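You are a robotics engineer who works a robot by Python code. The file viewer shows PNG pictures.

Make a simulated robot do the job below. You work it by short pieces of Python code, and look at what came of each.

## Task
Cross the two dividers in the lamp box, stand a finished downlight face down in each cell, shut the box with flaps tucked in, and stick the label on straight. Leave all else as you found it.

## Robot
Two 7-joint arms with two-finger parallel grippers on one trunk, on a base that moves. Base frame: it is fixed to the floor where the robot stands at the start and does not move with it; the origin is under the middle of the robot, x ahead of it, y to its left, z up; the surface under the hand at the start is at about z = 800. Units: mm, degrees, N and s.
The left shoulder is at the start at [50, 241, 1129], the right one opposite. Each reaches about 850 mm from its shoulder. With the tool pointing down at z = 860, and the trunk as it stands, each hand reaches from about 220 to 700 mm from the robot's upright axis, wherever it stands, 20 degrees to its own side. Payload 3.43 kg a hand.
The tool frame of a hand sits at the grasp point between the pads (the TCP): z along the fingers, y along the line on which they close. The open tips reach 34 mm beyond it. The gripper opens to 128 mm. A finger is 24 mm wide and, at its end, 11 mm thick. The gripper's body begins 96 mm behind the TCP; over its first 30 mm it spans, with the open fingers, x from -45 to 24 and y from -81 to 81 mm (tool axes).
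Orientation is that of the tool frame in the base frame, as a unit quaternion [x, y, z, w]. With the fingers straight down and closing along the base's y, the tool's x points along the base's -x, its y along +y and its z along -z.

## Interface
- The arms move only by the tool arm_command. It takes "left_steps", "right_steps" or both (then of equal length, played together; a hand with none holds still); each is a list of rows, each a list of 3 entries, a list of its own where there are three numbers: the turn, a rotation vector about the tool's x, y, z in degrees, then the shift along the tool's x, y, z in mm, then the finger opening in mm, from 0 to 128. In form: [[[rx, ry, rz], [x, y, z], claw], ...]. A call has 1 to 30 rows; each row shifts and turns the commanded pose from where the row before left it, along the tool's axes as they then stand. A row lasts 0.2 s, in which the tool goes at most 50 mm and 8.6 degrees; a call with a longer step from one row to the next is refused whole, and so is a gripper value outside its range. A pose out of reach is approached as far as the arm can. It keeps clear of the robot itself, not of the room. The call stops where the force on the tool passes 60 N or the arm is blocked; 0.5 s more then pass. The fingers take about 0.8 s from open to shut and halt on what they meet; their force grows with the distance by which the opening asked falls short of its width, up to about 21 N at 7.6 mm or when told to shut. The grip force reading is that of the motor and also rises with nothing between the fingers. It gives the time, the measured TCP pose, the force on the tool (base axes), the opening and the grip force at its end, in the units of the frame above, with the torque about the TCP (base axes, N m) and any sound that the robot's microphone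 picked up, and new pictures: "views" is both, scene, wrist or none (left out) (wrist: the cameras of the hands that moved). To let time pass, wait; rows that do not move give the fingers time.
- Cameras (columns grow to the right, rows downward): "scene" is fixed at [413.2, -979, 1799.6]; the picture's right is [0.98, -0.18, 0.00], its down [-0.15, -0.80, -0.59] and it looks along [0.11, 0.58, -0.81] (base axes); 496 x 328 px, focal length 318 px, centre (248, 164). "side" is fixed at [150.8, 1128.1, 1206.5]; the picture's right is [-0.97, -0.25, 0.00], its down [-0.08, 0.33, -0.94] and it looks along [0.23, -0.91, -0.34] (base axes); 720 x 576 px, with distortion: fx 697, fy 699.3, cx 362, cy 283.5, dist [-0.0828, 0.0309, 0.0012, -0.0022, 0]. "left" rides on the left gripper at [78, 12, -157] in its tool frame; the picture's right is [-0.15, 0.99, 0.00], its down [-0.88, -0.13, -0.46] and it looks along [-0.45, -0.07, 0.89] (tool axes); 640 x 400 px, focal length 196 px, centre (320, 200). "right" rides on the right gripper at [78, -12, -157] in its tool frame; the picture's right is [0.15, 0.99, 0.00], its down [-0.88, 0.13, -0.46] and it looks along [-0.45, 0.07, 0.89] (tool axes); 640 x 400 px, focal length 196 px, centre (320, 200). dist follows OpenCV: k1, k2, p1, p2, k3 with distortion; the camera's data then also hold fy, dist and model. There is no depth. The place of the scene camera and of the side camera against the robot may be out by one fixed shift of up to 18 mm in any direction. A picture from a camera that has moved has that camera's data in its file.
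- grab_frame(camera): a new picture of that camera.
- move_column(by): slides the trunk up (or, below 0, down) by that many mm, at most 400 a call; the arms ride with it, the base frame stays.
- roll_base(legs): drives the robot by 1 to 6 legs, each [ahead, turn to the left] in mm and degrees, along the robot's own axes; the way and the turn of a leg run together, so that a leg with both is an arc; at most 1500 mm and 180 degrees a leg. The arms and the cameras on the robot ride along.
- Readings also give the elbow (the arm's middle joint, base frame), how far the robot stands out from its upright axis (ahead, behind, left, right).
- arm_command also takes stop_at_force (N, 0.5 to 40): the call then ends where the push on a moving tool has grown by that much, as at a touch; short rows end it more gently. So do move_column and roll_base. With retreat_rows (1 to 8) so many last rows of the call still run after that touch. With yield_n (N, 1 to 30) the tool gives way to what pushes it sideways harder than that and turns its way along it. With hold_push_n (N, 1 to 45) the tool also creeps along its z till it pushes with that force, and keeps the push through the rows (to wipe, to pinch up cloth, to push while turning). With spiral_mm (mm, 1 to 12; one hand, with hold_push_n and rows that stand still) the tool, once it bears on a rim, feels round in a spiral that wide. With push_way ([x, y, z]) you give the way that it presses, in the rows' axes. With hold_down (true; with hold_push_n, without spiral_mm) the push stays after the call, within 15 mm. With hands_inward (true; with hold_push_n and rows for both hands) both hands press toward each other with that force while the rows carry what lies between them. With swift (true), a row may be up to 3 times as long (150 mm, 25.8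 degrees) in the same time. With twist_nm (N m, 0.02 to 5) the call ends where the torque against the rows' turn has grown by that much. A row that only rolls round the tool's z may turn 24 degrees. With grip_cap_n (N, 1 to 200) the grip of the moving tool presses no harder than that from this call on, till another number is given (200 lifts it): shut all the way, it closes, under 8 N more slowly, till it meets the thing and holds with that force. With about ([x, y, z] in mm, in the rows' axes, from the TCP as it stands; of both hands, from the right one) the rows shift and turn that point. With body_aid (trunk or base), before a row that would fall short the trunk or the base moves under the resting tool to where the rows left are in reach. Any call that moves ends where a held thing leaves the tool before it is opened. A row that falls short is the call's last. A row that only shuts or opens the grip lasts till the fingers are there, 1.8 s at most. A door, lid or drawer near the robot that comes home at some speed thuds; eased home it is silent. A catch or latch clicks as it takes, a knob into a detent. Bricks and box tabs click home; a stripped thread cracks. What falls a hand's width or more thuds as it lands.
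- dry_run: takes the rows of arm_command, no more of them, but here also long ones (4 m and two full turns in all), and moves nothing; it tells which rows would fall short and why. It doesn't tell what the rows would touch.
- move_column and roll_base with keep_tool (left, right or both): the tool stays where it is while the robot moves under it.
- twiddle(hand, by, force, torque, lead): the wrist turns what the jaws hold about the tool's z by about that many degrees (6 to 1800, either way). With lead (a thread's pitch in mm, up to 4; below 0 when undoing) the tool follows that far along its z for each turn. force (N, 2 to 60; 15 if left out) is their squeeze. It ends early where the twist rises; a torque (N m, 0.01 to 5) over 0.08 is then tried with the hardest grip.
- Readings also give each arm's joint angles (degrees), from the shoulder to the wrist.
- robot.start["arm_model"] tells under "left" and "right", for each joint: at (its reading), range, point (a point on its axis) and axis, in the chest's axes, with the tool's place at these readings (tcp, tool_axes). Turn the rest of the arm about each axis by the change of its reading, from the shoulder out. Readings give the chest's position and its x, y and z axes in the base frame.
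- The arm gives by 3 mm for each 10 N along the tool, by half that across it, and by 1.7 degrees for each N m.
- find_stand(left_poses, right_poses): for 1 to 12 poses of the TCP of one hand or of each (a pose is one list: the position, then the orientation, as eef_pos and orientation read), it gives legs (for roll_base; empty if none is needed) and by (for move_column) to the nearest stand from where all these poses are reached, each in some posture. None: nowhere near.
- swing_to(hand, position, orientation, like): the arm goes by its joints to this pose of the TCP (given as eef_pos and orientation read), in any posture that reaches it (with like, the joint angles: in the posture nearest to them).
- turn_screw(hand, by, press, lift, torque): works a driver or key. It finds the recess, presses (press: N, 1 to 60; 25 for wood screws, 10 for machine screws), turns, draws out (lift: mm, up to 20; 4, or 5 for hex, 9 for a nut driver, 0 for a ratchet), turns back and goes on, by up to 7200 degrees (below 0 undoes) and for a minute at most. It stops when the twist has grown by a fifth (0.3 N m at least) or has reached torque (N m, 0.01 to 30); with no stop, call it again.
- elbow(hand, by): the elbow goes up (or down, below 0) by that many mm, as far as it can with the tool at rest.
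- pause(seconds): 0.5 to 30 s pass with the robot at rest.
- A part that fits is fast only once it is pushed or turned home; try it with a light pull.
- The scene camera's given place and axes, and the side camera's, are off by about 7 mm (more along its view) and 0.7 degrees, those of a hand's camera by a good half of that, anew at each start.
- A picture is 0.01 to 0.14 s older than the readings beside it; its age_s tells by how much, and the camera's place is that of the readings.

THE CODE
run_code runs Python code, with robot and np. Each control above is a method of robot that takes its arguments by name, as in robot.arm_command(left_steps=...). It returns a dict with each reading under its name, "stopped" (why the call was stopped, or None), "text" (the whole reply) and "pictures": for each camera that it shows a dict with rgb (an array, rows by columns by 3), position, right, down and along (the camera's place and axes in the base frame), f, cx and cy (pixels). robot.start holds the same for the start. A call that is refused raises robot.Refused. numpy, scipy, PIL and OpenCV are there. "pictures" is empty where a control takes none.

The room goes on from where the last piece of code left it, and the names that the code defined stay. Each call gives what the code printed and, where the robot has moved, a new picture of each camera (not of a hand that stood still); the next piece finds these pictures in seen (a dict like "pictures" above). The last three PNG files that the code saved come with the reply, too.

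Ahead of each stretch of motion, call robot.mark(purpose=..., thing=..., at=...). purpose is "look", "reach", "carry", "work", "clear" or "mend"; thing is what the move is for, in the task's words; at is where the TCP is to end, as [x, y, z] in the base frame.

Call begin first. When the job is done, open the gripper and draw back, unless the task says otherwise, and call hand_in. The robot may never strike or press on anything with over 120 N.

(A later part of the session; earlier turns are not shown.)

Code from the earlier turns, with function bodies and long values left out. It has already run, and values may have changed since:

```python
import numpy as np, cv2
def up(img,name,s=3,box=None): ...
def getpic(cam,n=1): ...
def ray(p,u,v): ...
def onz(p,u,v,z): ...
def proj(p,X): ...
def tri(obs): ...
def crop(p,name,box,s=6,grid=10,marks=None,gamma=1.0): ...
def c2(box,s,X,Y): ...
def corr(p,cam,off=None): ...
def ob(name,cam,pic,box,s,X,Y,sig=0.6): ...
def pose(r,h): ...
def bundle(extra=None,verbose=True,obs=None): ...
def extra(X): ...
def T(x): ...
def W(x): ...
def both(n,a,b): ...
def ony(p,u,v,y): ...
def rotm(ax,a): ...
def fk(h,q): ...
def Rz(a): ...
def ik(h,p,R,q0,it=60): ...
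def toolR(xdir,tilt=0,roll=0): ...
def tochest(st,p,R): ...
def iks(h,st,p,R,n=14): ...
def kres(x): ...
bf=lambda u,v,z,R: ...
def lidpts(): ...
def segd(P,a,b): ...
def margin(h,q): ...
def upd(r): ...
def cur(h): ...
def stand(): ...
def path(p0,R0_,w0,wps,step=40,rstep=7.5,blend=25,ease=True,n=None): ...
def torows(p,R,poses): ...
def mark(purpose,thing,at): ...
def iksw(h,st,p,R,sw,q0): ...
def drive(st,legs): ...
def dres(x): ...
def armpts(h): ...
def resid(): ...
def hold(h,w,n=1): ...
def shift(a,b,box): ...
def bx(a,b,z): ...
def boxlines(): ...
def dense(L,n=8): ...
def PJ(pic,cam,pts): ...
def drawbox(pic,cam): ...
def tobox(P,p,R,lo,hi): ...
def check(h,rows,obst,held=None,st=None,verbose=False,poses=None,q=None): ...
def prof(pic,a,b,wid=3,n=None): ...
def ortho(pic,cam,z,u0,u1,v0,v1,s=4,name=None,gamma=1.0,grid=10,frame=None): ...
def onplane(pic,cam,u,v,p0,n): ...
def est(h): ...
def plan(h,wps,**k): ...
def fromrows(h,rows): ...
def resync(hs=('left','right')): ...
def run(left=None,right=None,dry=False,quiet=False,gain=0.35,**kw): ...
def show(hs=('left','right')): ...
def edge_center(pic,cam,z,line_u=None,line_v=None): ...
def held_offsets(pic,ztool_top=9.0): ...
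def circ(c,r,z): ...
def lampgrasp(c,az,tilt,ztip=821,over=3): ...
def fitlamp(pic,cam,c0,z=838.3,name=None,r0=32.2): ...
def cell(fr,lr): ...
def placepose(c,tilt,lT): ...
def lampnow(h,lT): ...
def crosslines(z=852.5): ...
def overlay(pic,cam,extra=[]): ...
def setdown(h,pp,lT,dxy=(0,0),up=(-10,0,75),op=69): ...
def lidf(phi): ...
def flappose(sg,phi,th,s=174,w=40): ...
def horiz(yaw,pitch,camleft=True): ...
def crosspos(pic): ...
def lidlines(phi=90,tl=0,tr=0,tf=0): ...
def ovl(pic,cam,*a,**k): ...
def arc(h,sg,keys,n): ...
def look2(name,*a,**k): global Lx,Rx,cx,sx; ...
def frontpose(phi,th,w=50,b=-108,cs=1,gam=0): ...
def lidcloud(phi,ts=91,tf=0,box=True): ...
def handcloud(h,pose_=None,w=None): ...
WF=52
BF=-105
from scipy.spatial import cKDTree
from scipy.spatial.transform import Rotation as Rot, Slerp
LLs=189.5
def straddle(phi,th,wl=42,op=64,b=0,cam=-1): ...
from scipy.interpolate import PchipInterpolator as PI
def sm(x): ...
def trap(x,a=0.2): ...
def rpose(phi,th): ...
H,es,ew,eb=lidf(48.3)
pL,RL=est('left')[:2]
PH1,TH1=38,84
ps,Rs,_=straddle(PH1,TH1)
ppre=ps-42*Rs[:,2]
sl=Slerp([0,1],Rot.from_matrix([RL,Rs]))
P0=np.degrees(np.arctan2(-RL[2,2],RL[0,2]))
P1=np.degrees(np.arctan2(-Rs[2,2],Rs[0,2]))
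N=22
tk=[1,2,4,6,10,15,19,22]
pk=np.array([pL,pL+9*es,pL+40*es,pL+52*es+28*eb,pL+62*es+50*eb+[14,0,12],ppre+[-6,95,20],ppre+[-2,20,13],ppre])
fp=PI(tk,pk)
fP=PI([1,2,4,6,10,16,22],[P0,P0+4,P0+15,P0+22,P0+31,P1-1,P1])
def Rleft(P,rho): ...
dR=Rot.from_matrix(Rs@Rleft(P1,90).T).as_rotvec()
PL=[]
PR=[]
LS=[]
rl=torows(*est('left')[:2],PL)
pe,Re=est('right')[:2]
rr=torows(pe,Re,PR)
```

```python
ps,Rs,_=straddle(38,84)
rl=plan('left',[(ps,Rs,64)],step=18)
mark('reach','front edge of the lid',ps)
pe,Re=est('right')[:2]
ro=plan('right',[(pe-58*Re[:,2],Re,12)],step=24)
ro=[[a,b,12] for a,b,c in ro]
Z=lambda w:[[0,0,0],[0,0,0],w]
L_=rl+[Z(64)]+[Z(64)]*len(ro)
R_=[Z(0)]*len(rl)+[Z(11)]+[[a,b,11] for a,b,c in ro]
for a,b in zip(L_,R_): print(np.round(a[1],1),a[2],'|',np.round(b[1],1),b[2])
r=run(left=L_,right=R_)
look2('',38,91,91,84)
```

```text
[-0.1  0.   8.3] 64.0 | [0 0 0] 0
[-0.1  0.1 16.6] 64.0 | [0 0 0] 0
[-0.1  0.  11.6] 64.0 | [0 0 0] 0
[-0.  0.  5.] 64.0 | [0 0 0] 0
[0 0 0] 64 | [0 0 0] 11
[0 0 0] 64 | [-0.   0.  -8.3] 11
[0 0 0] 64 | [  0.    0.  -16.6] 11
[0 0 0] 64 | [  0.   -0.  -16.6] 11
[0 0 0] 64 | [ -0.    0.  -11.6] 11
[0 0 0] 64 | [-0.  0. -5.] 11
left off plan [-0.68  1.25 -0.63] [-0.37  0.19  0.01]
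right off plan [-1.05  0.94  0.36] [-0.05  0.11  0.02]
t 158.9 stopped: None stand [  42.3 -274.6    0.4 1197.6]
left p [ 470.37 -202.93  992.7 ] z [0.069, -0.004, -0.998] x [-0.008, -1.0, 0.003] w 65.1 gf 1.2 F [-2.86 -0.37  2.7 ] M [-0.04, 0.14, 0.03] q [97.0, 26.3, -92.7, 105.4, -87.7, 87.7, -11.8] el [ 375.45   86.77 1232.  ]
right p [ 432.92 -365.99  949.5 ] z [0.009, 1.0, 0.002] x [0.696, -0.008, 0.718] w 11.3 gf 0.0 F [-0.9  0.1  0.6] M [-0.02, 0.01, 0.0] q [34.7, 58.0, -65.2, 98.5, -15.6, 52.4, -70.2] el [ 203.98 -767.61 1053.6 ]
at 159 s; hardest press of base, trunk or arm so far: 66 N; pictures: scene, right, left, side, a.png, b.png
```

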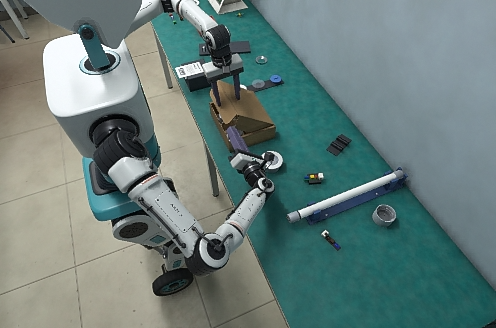

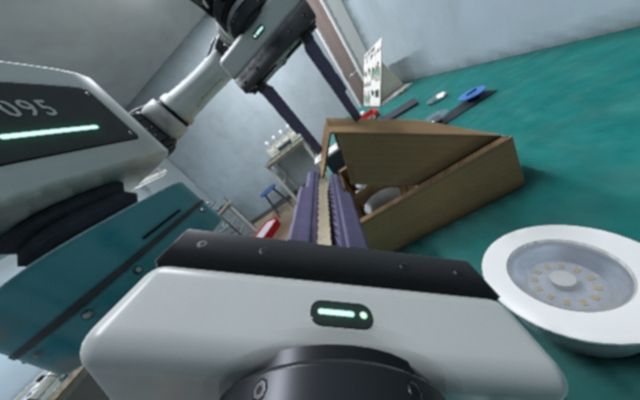

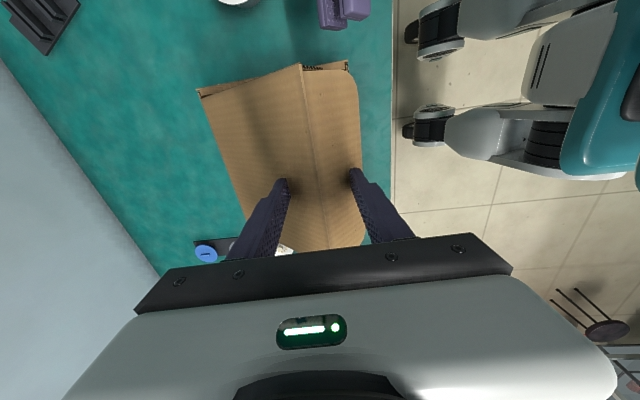

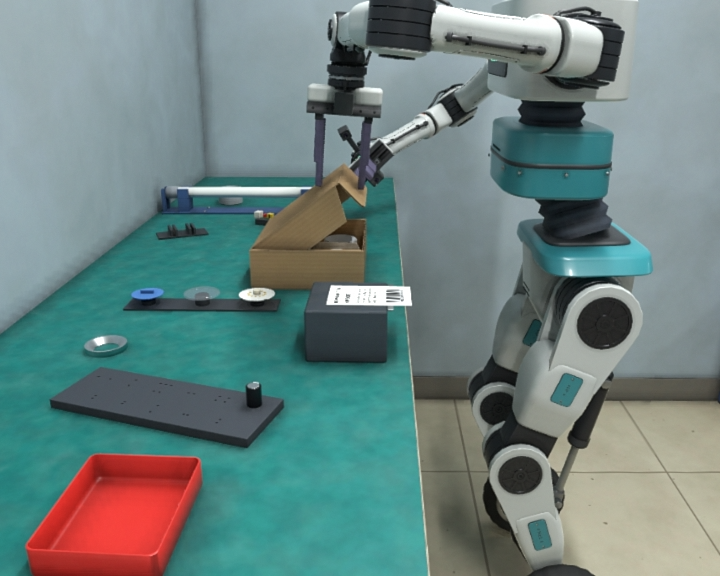

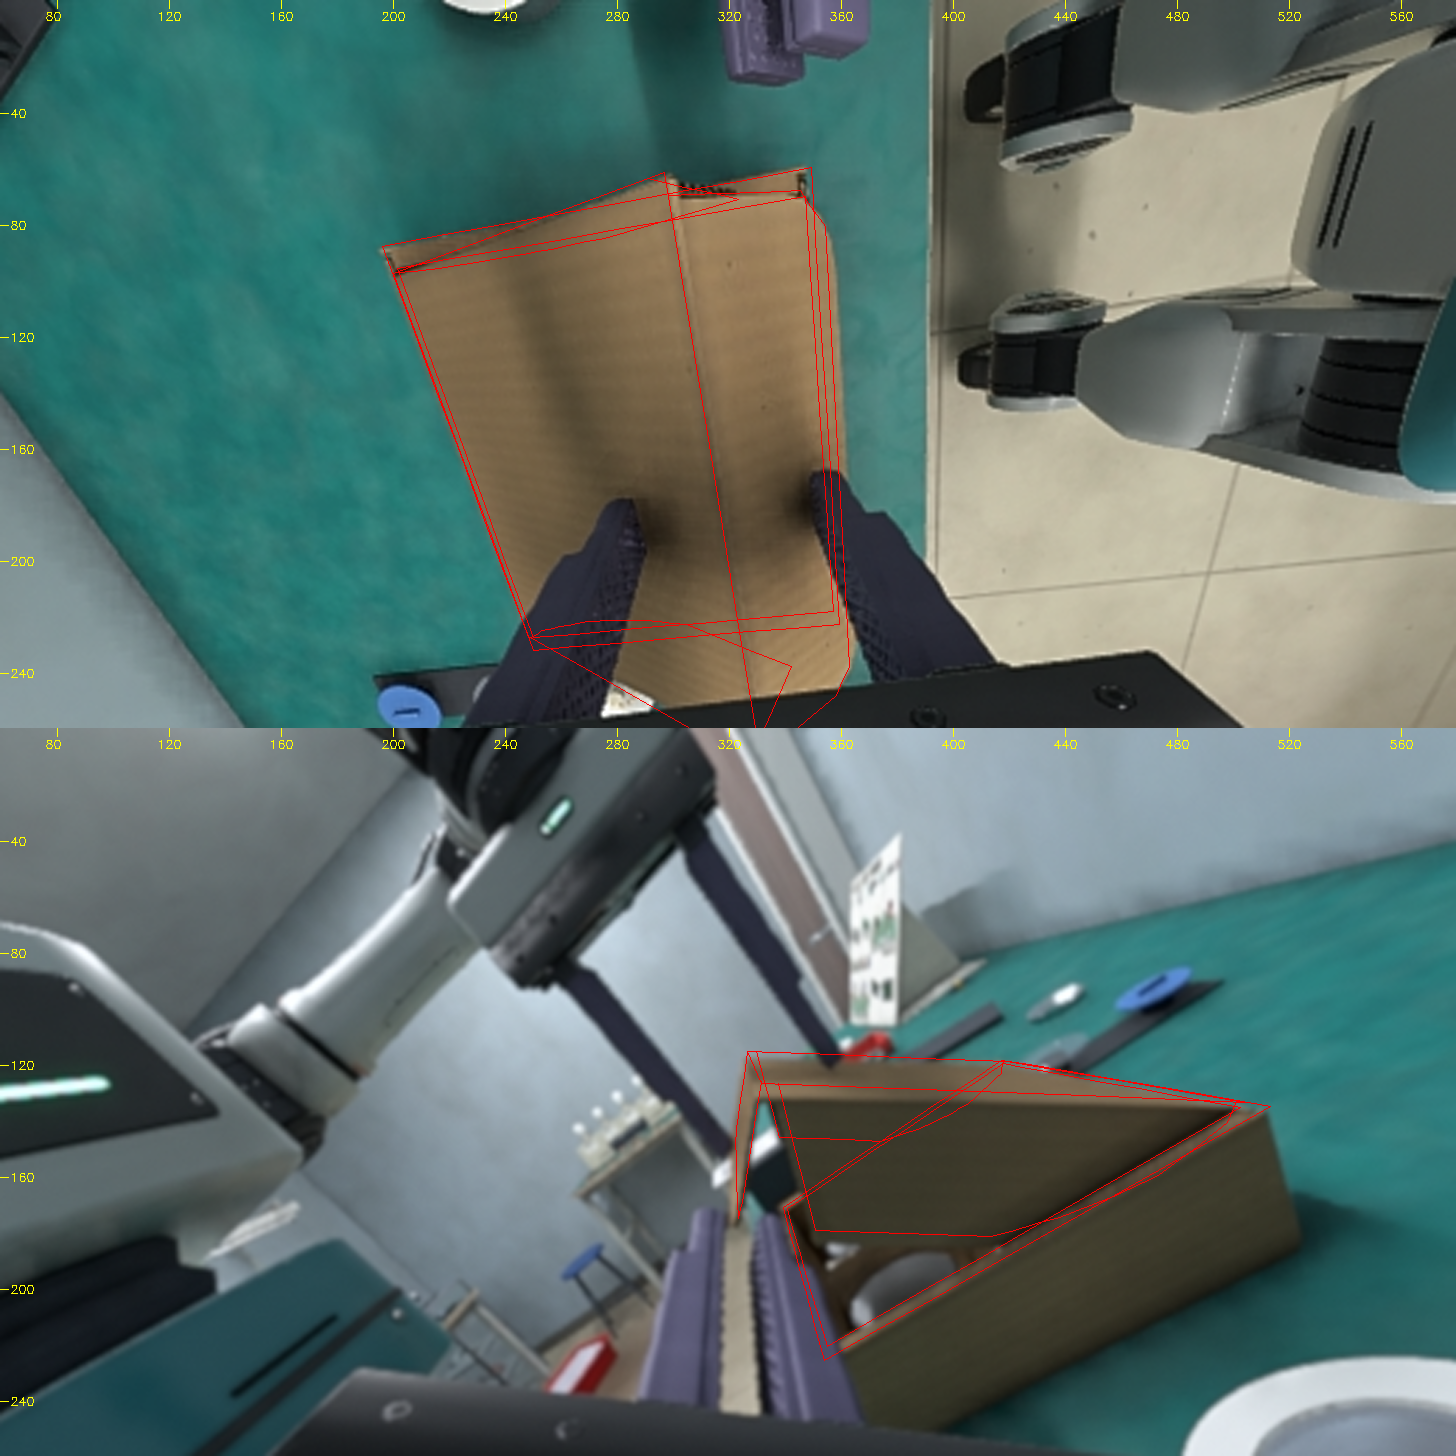

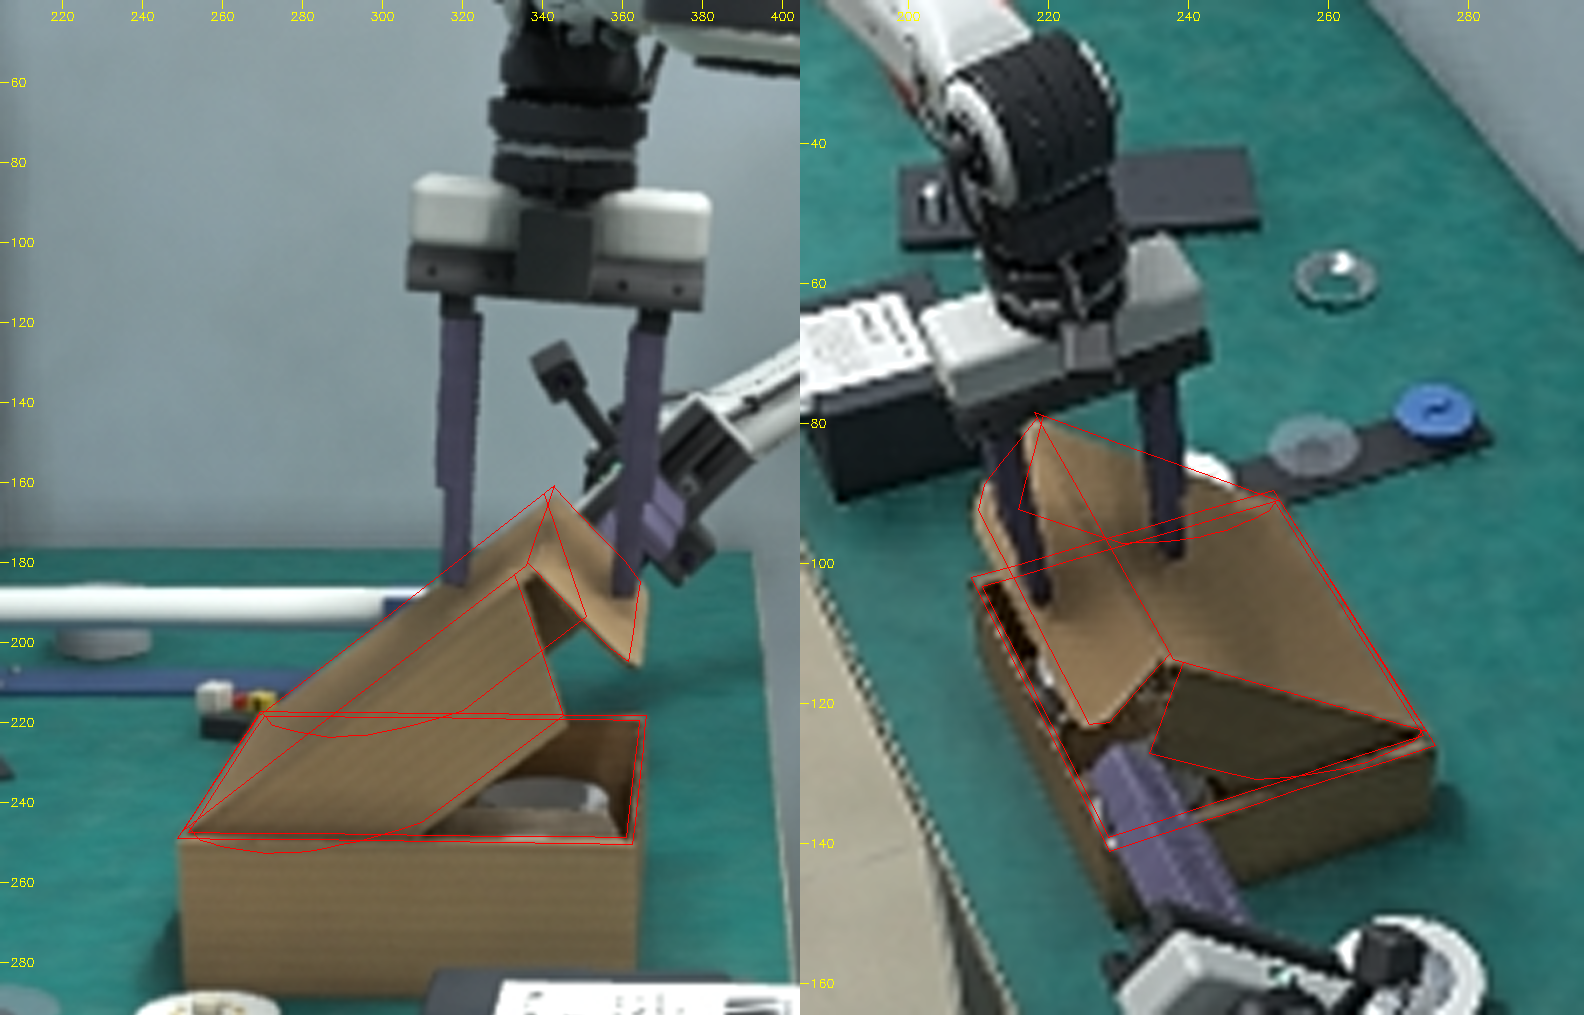

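```python
N=9
PLs=[]
ops=[60,56,52,52,52,52,52,52,52]
geo=[63,60,56,53.5,53,53,53,53,53]
for i in range(1,N+1):
    c=float(trap(i/N,0.25))
    phi=37.5+(22-37.5)*c
    th=84+(104-84)*float(sm(min(1,(i+0.6)/6.0)))
    p,R,L=straddle(phi,th,wl=42,op=geo[i-1])
    PLs.append((p,R,ops[i-1])); print(i,round(phi,1),round(th,1),p,round(L,1),round(np.degrees(np.arctan2(-R[2,2],R[0,2])),1))
rl=torows(*est('left')[:2],PLs)
print(max(np.linalg.norm(a[0]) for a in rl))
run(left=rl,dry=True)
mark('work','lid of the box',PLs[-1][0])
r=run(left=rl)
look2('',22,91,91,104)
```

```text
1 37.0 87.5 [ 469.5  -204.17  989.42] 42.3 83.5
2 35.5 92.0 [ 465.48 -204.14  984.33] 41.3 79.0
3 33.2 97.0 [ 459.25 -204.09  977.1 ] 39.0 72.4
4 30.9 101.2 [ 454.81 -204.05  969.43] 38.6 67.4
5 28.6 103.7 [ 452.37 -204.04  962.02] 40.0 65.0
6 26.3 104.0 [ 449.03 -204.01  955.12] 40.2 62.8
7 24.0 104.0 [ 445.78 -203.98  948.24] 40.2 60.5
8 22.5 104.0 [ 443.74 -203.97  943.53] 40.2 59.0
9 22.0 104.0 [ 443.09 -203.96  941.94] 40.2 58.5
6.5186
dry 9 every row is in reach
left off plan [-0.92  0.62 -0.04] [-0.14 -0.16  0.19]
t 161.4 stopped: None stand [  43.1 -275.     0.4 1196.7]
left p [ 442.16 -203.35  941.9 ] z [0.521, -0.001, -0.854] x [-0.009, -1.0, -0.004] w 52.8 gf 2.1 F [-2.49 -0.56  0.7 ] M [-0.05, 0.07, -0.03] q [94.8, 25.0, -106.4, 131.1, -126.5, 86.3, 20.2] el [ 378.78   81.6  1216.2 ]
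at 161 s; hardest press of base, trunk or arm so far: 66 N; pictures: scene, left, side, a.png, b.png
```

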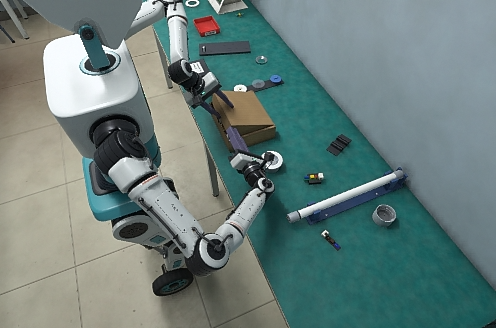

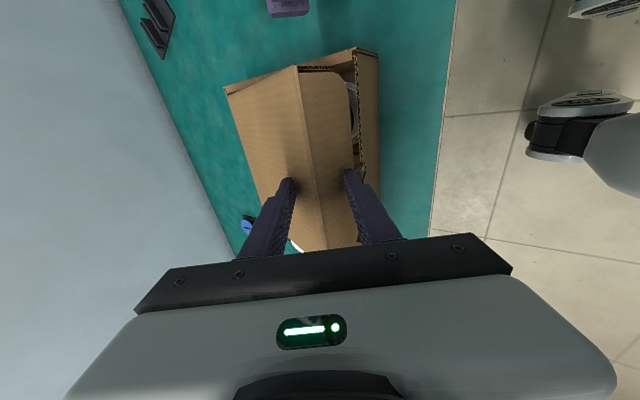

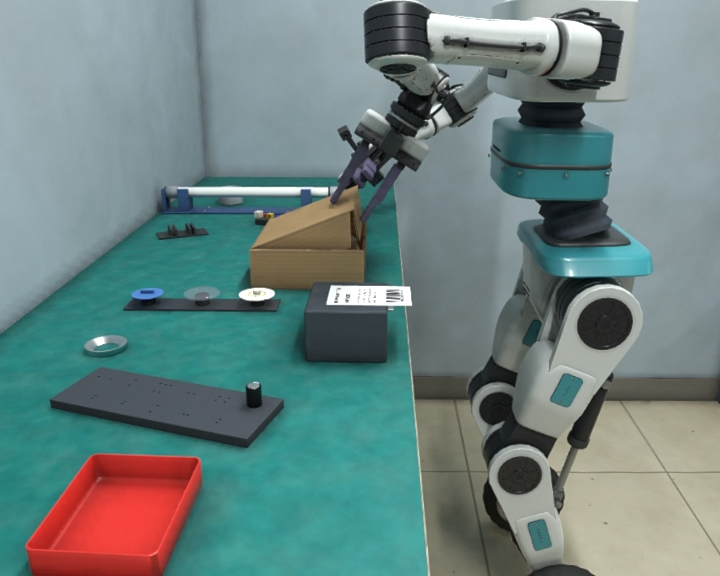

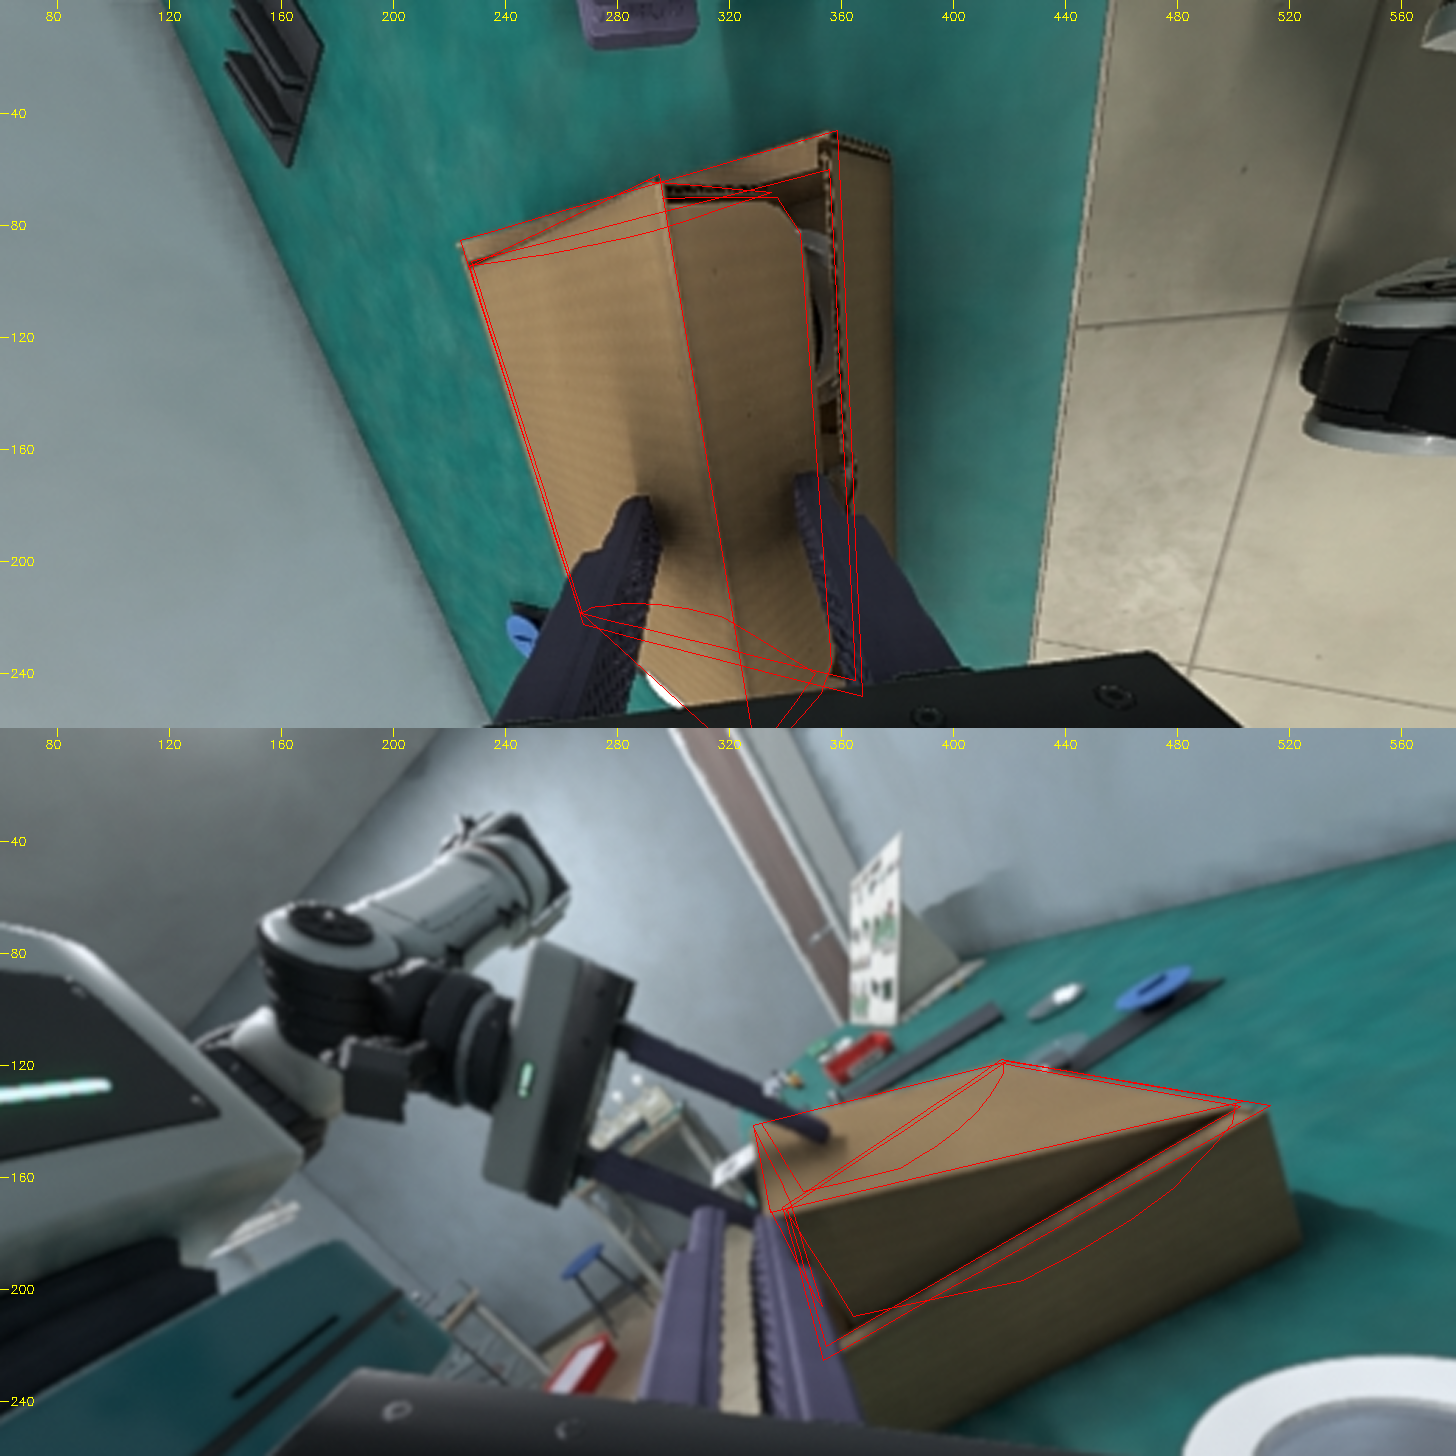

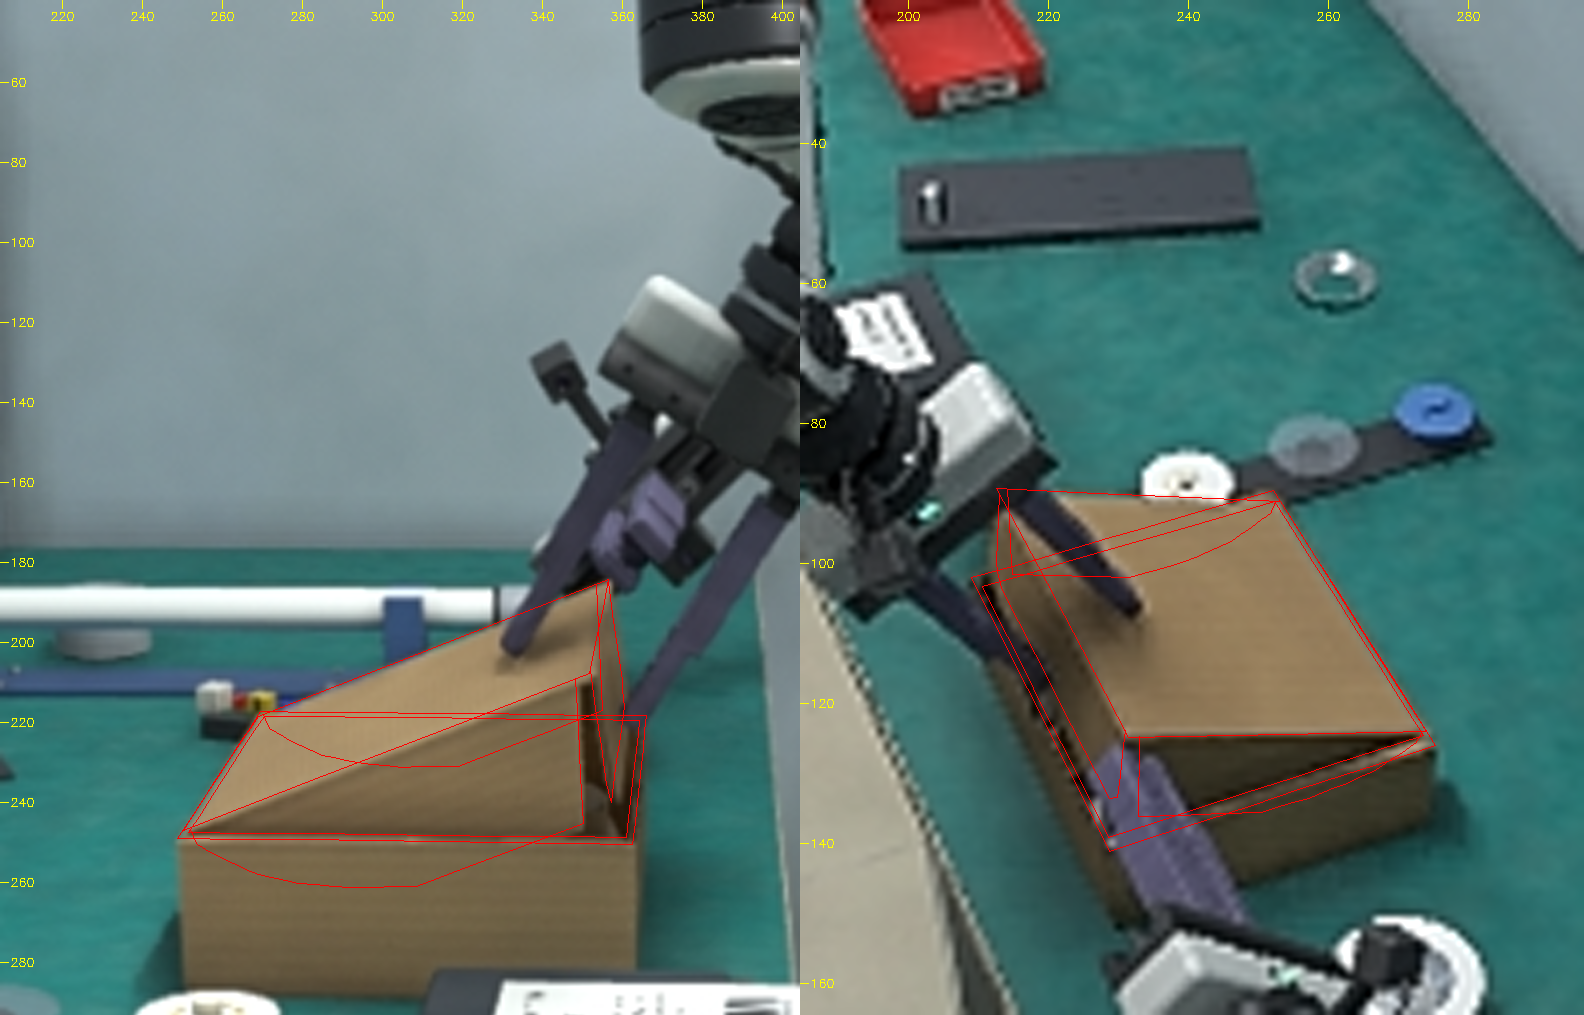

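```python
def toptip(phi,P,L=40,op=53,b=0,dz=0):
    H,es,ew,eb=lidf(phi); B=H+(LLs-L)*es-1.5*ew+b*eb+[0,0,dz]
    ef=np.cross(eb,[0,0,1.]); P=np.radians(P)
    z=np.cos(P)*ef+np.array([0,0,-np.sin(P)]); x=-eb; y=np.cross(z,x)
    t_=-y if y[0]<0 else y
    return B-op/2*t_-34*z,np.c_[x,y,z]
PLs=[]
for phi,th in [(21,104.5),(19,105),(17,104.5),(15,102.5)]:
    p,R,L=straddle(phi,th,wl=42,op=53); PLs.append((p,R,52)); print(phi,p,round(L,1),round(np.degrees(np.arctan2(-R[2,2],R[0,2])),1))
for phi,P in [(13.8,58),(12.3,64.5),(10.3,71),(7.8,76),(5,79),(3,80)]:
    p,R=toptip(phi,P); PLs.append((p,R,52))
    lt=p+34*R[:,2]+26.5*R[:,1]; print(phi,P,p,'lower tip',lt,'outer',lt+11.5*R[:,1])
rl=torows(*est('left')[:2],PLs)
print([round(np.linalg.norm(a[0]),1) for a in rl],[round(np.linalg.norm(a[1]),1) for a in rl])
run(left=rl,dry=True)
mark('work','lid of the box',PLs[-1][0])
r=run(left=rl,stop_at_force=9)
print(r['text'][:600])
look2('',3,90,90,92)
```

```text
21 [ 442.32 -203.96  938.76] 40.7 57.6
19 [ 440.48 -203.94  932.42] 41.1 55.8
17 [ 437.92 -203.92  926.1 ] 40.7 53.6
15 [ 434.19 -203.89  919.75] 38.8 51.1
13.8 58 [ 435.99 -203.91  921.41] lower tip [ 431.53 -203.87  878.53] outer [ 421.78 -203.79  872.44]
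12.3 64.5 [ 437.   -203.91  922.09] lower tip [ 427.72 -203.84  880.  ] outer [ 417.34 -203.76  875.05]
10.3 71 [ 438.35 -203.92  921.23] lower tip [ 424.37 -203.82  880.45] outer [ 413.49 -203.73  876.71]
7.8 76 [ 439.45 -203.93  917.85] lower tip [ 421.96 -203.8   878.45] outer [ 410.81 -203.71  875.67]
5 79 [ 440.   -203.94  912.34] lower tip [ 420.48 -203.78  873.91] outer [ 409.19 -203.7   871.72]
3 80 [ 440.08 -203.94  907.7 ] lower tip [ 419.89 -203.78  869.62] outer [ 408.57 -203.69  867.62]
[np.float64(0.9), np.float64(1.9), np.float64(2.1), np.float64(2.5), np.float64(6.9), np.float64(6.5), np.float64(6.5), np.float64(5.0), np.float64(3.0), np.float64(1.0)] [np.float64(3.2), np.float64(6.6), np.float64(6.8), np.float64(7.4), np.float64(2.4), np.float64(1.2), np.float64(1.6), np.float64(3.5), np.float64(5.5), np.float64(4.6)]
dry 10 every row is in reach
left off plan [0.79 0.79 0.3 ] [-0.05  0.1  -0.11]
t 164.1 stopped: None stand [  43.1 -275.8    0.4 1192.6]
left p [ 440.87 -203.15  908.  ] z [0.173, -0.003, -0.985] x [-0.006, -1.0, 0.002] w 51.7 gf 0.1 F [-0.56 -1.1   1.8 ] M [-0.04, -0.02, -0.04] q [93.1, 26.6, -103.3, 116.3, -103.0, 78.0, 1.1] el [ 376.78   90.36 1202.1 ]
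t: 164.1
left_eef_pos: [475.1, -99.6, 908.0]
left_orientation: [0.777, -0.623, 0.055, -0.067]
left_force: [-0.3, -1.2, 1.8]
left_moment: [-0.04, -0.02, -0.04]
left_width: 51.7
left_finger_force: 0.1
left_joint angles: [93.1, 26.6, -103.3, 116.3, -103.0, 78.0, 1.1]
left_elbow: [347.1, 172.2, 1202.1]
right_eef_pos: [503.9, -260.0, 949.3]
right_orientation: [-0.617, -0.344, -0.204, 0.678]
right_force: [0.1, -0.8, 0.4]
right_moment: [-0.05, -0.02, 0.0]
right_width: 11.3
right_finger_force: 0.1
right_joint angles: [36.1, 58.8, -66.3, 99.5, -14.7, 51.8, -70.2]
right_elbow: [371.5, -707.2, 1056.3]
le
at 164 s; hardest press of base, trunk or arm so far: 66 N; pictures: scene, left, side, a.png, b.png
```

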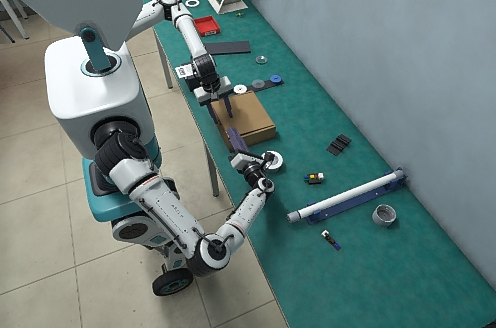

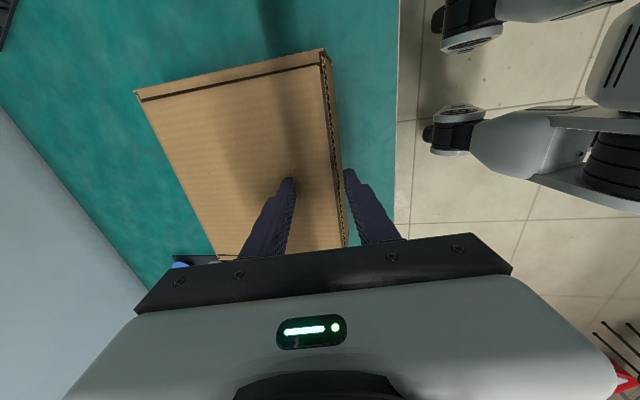

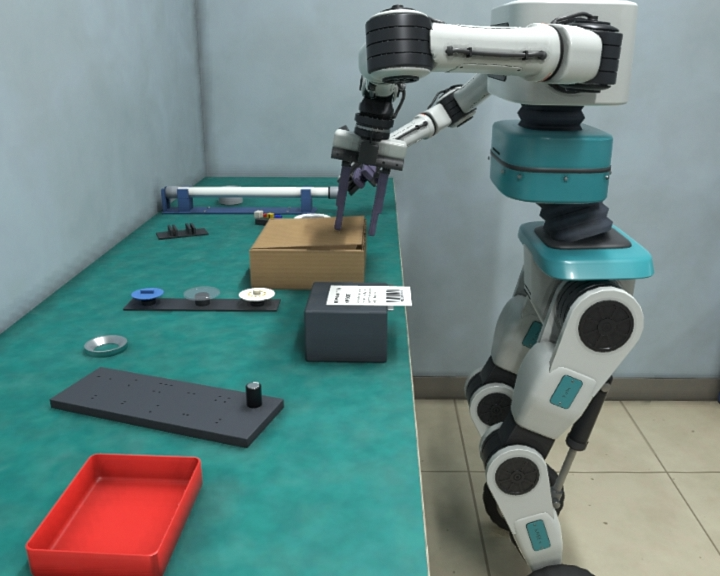

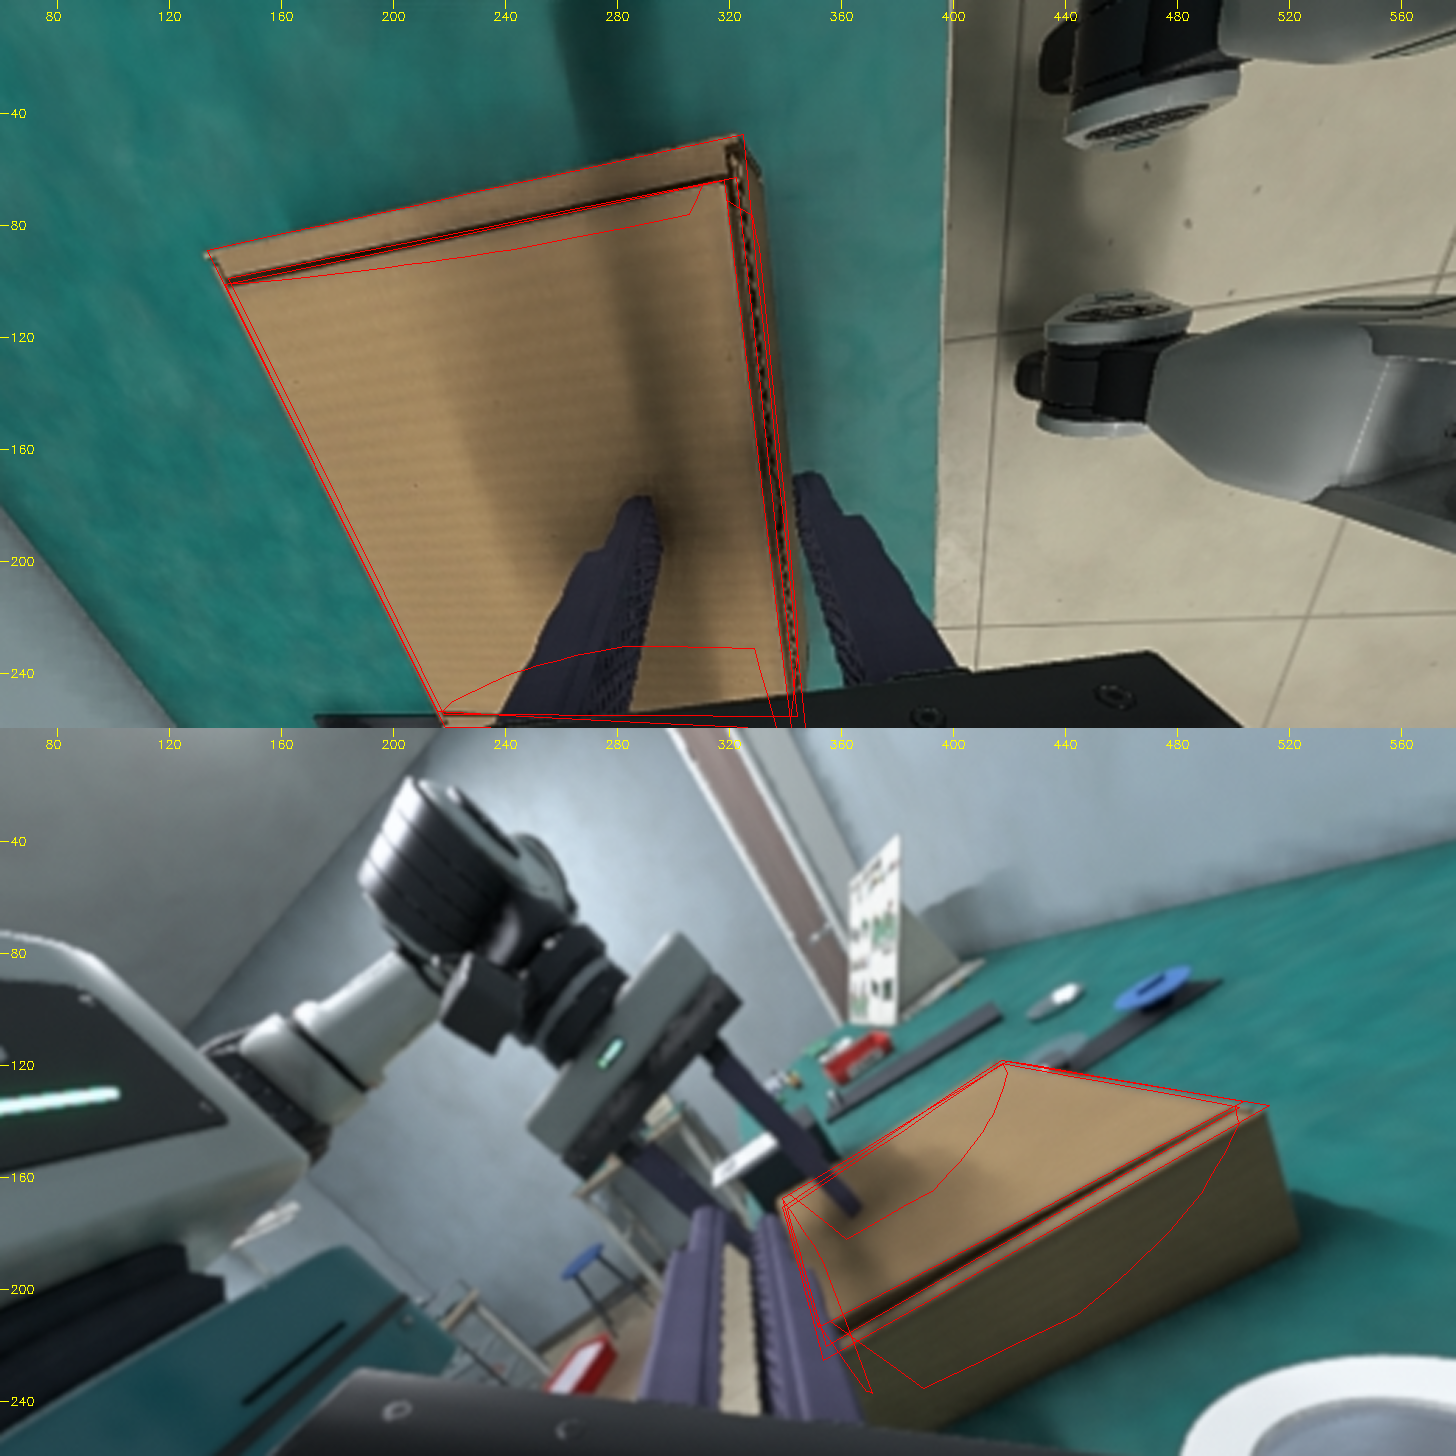

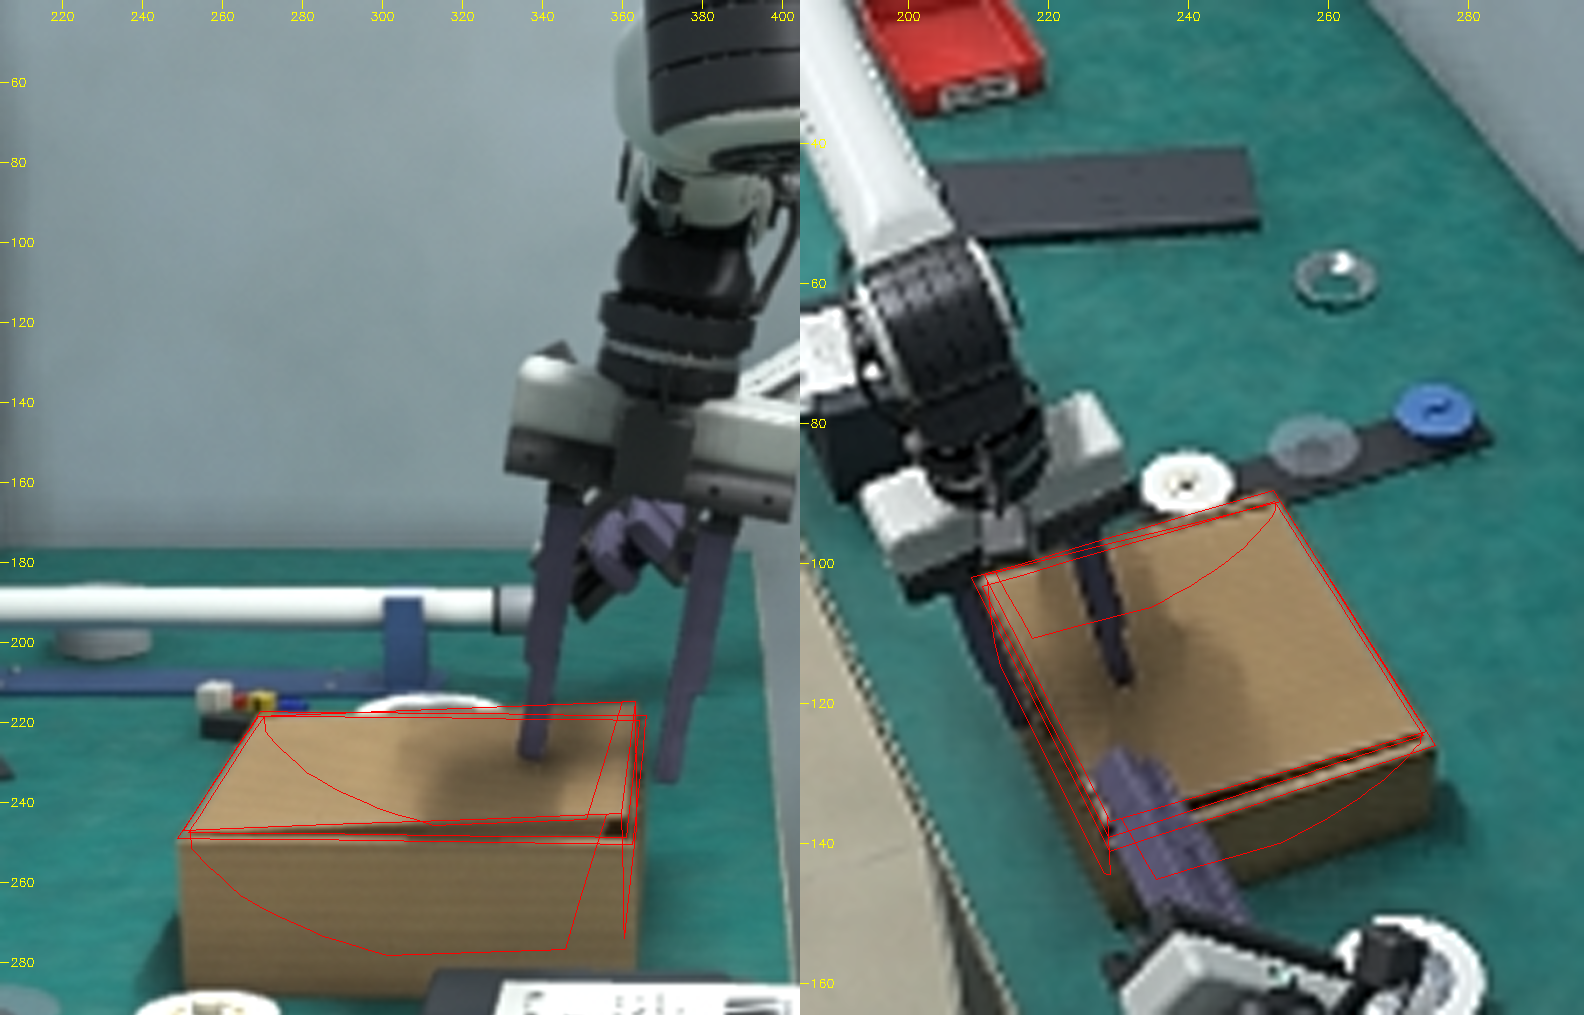

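```python
p,R=toptip(-0.5,80)
rl=plan('left',[(p,R,52)],step=3.5)
print([np.round(a[1],1) for a in rl])
mark('work','lid of the box',p)
r=run(left=rl,stop_at_force=10)
print([l for l in r['text'].split('\n') if 'sound' in l.lower() or 'click' in l.lower() or 'heard' in l.lower()], [k for k in r.keys()])
look2('',0,90,90,90)
```

```text
[array([0. , 0.3, 1.3]), array([0.1, 0.6, 2.6]), array([0.1, 0.6, 2.6]), array([0.1, 0.4, 1.8]), array([0. , 0.2, 0.8])]
left off plan [0.82 0.54 0.42] [ 0.29 -0.04 -0.26]
t 165.4 stopped: None stand [  43.1 -275.7    0.4 1192.6]
left p [ 440.61 -203.4   899.  ] z [0.179, -0.001, -0.984] x [-0.003, -1.0, 0.0] w 52.1 gf 0.1 F [-0.04  0.73  2.1 ] M [0.05, -0.05, -0.01] q [92.2, 26.4, -104.1, 116.2, -104.5, 77.4, 1.7] el [ 376.79   89.03 1199.3 ]
[] ['stopped', 'text', 't', 'left_eef_pos', 'left_orientation', 'left_force', 'left_moment', 'left_width', 'left_finger_force', 'left_joint angles', 'left_elbow', 'right_eef_pos', 'right_orientation', 'right_force', 'right_moment', 'right_width', 'right_finger_force', 'right_joint angles', 'right_elbow', "left joints allow a turn about the tool's z of", 'trunk travel left (down, up)', 'robot x, y, heading', 'stands out', 'chest position', 'chest axes', 'hardest press of base, trunk or arm so far', 'stops so far', 'pictures']
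at 165 s; hardest press of base, trunk or arm so far: 66 N; pictures: scene, left, side, a.png, b.png
```

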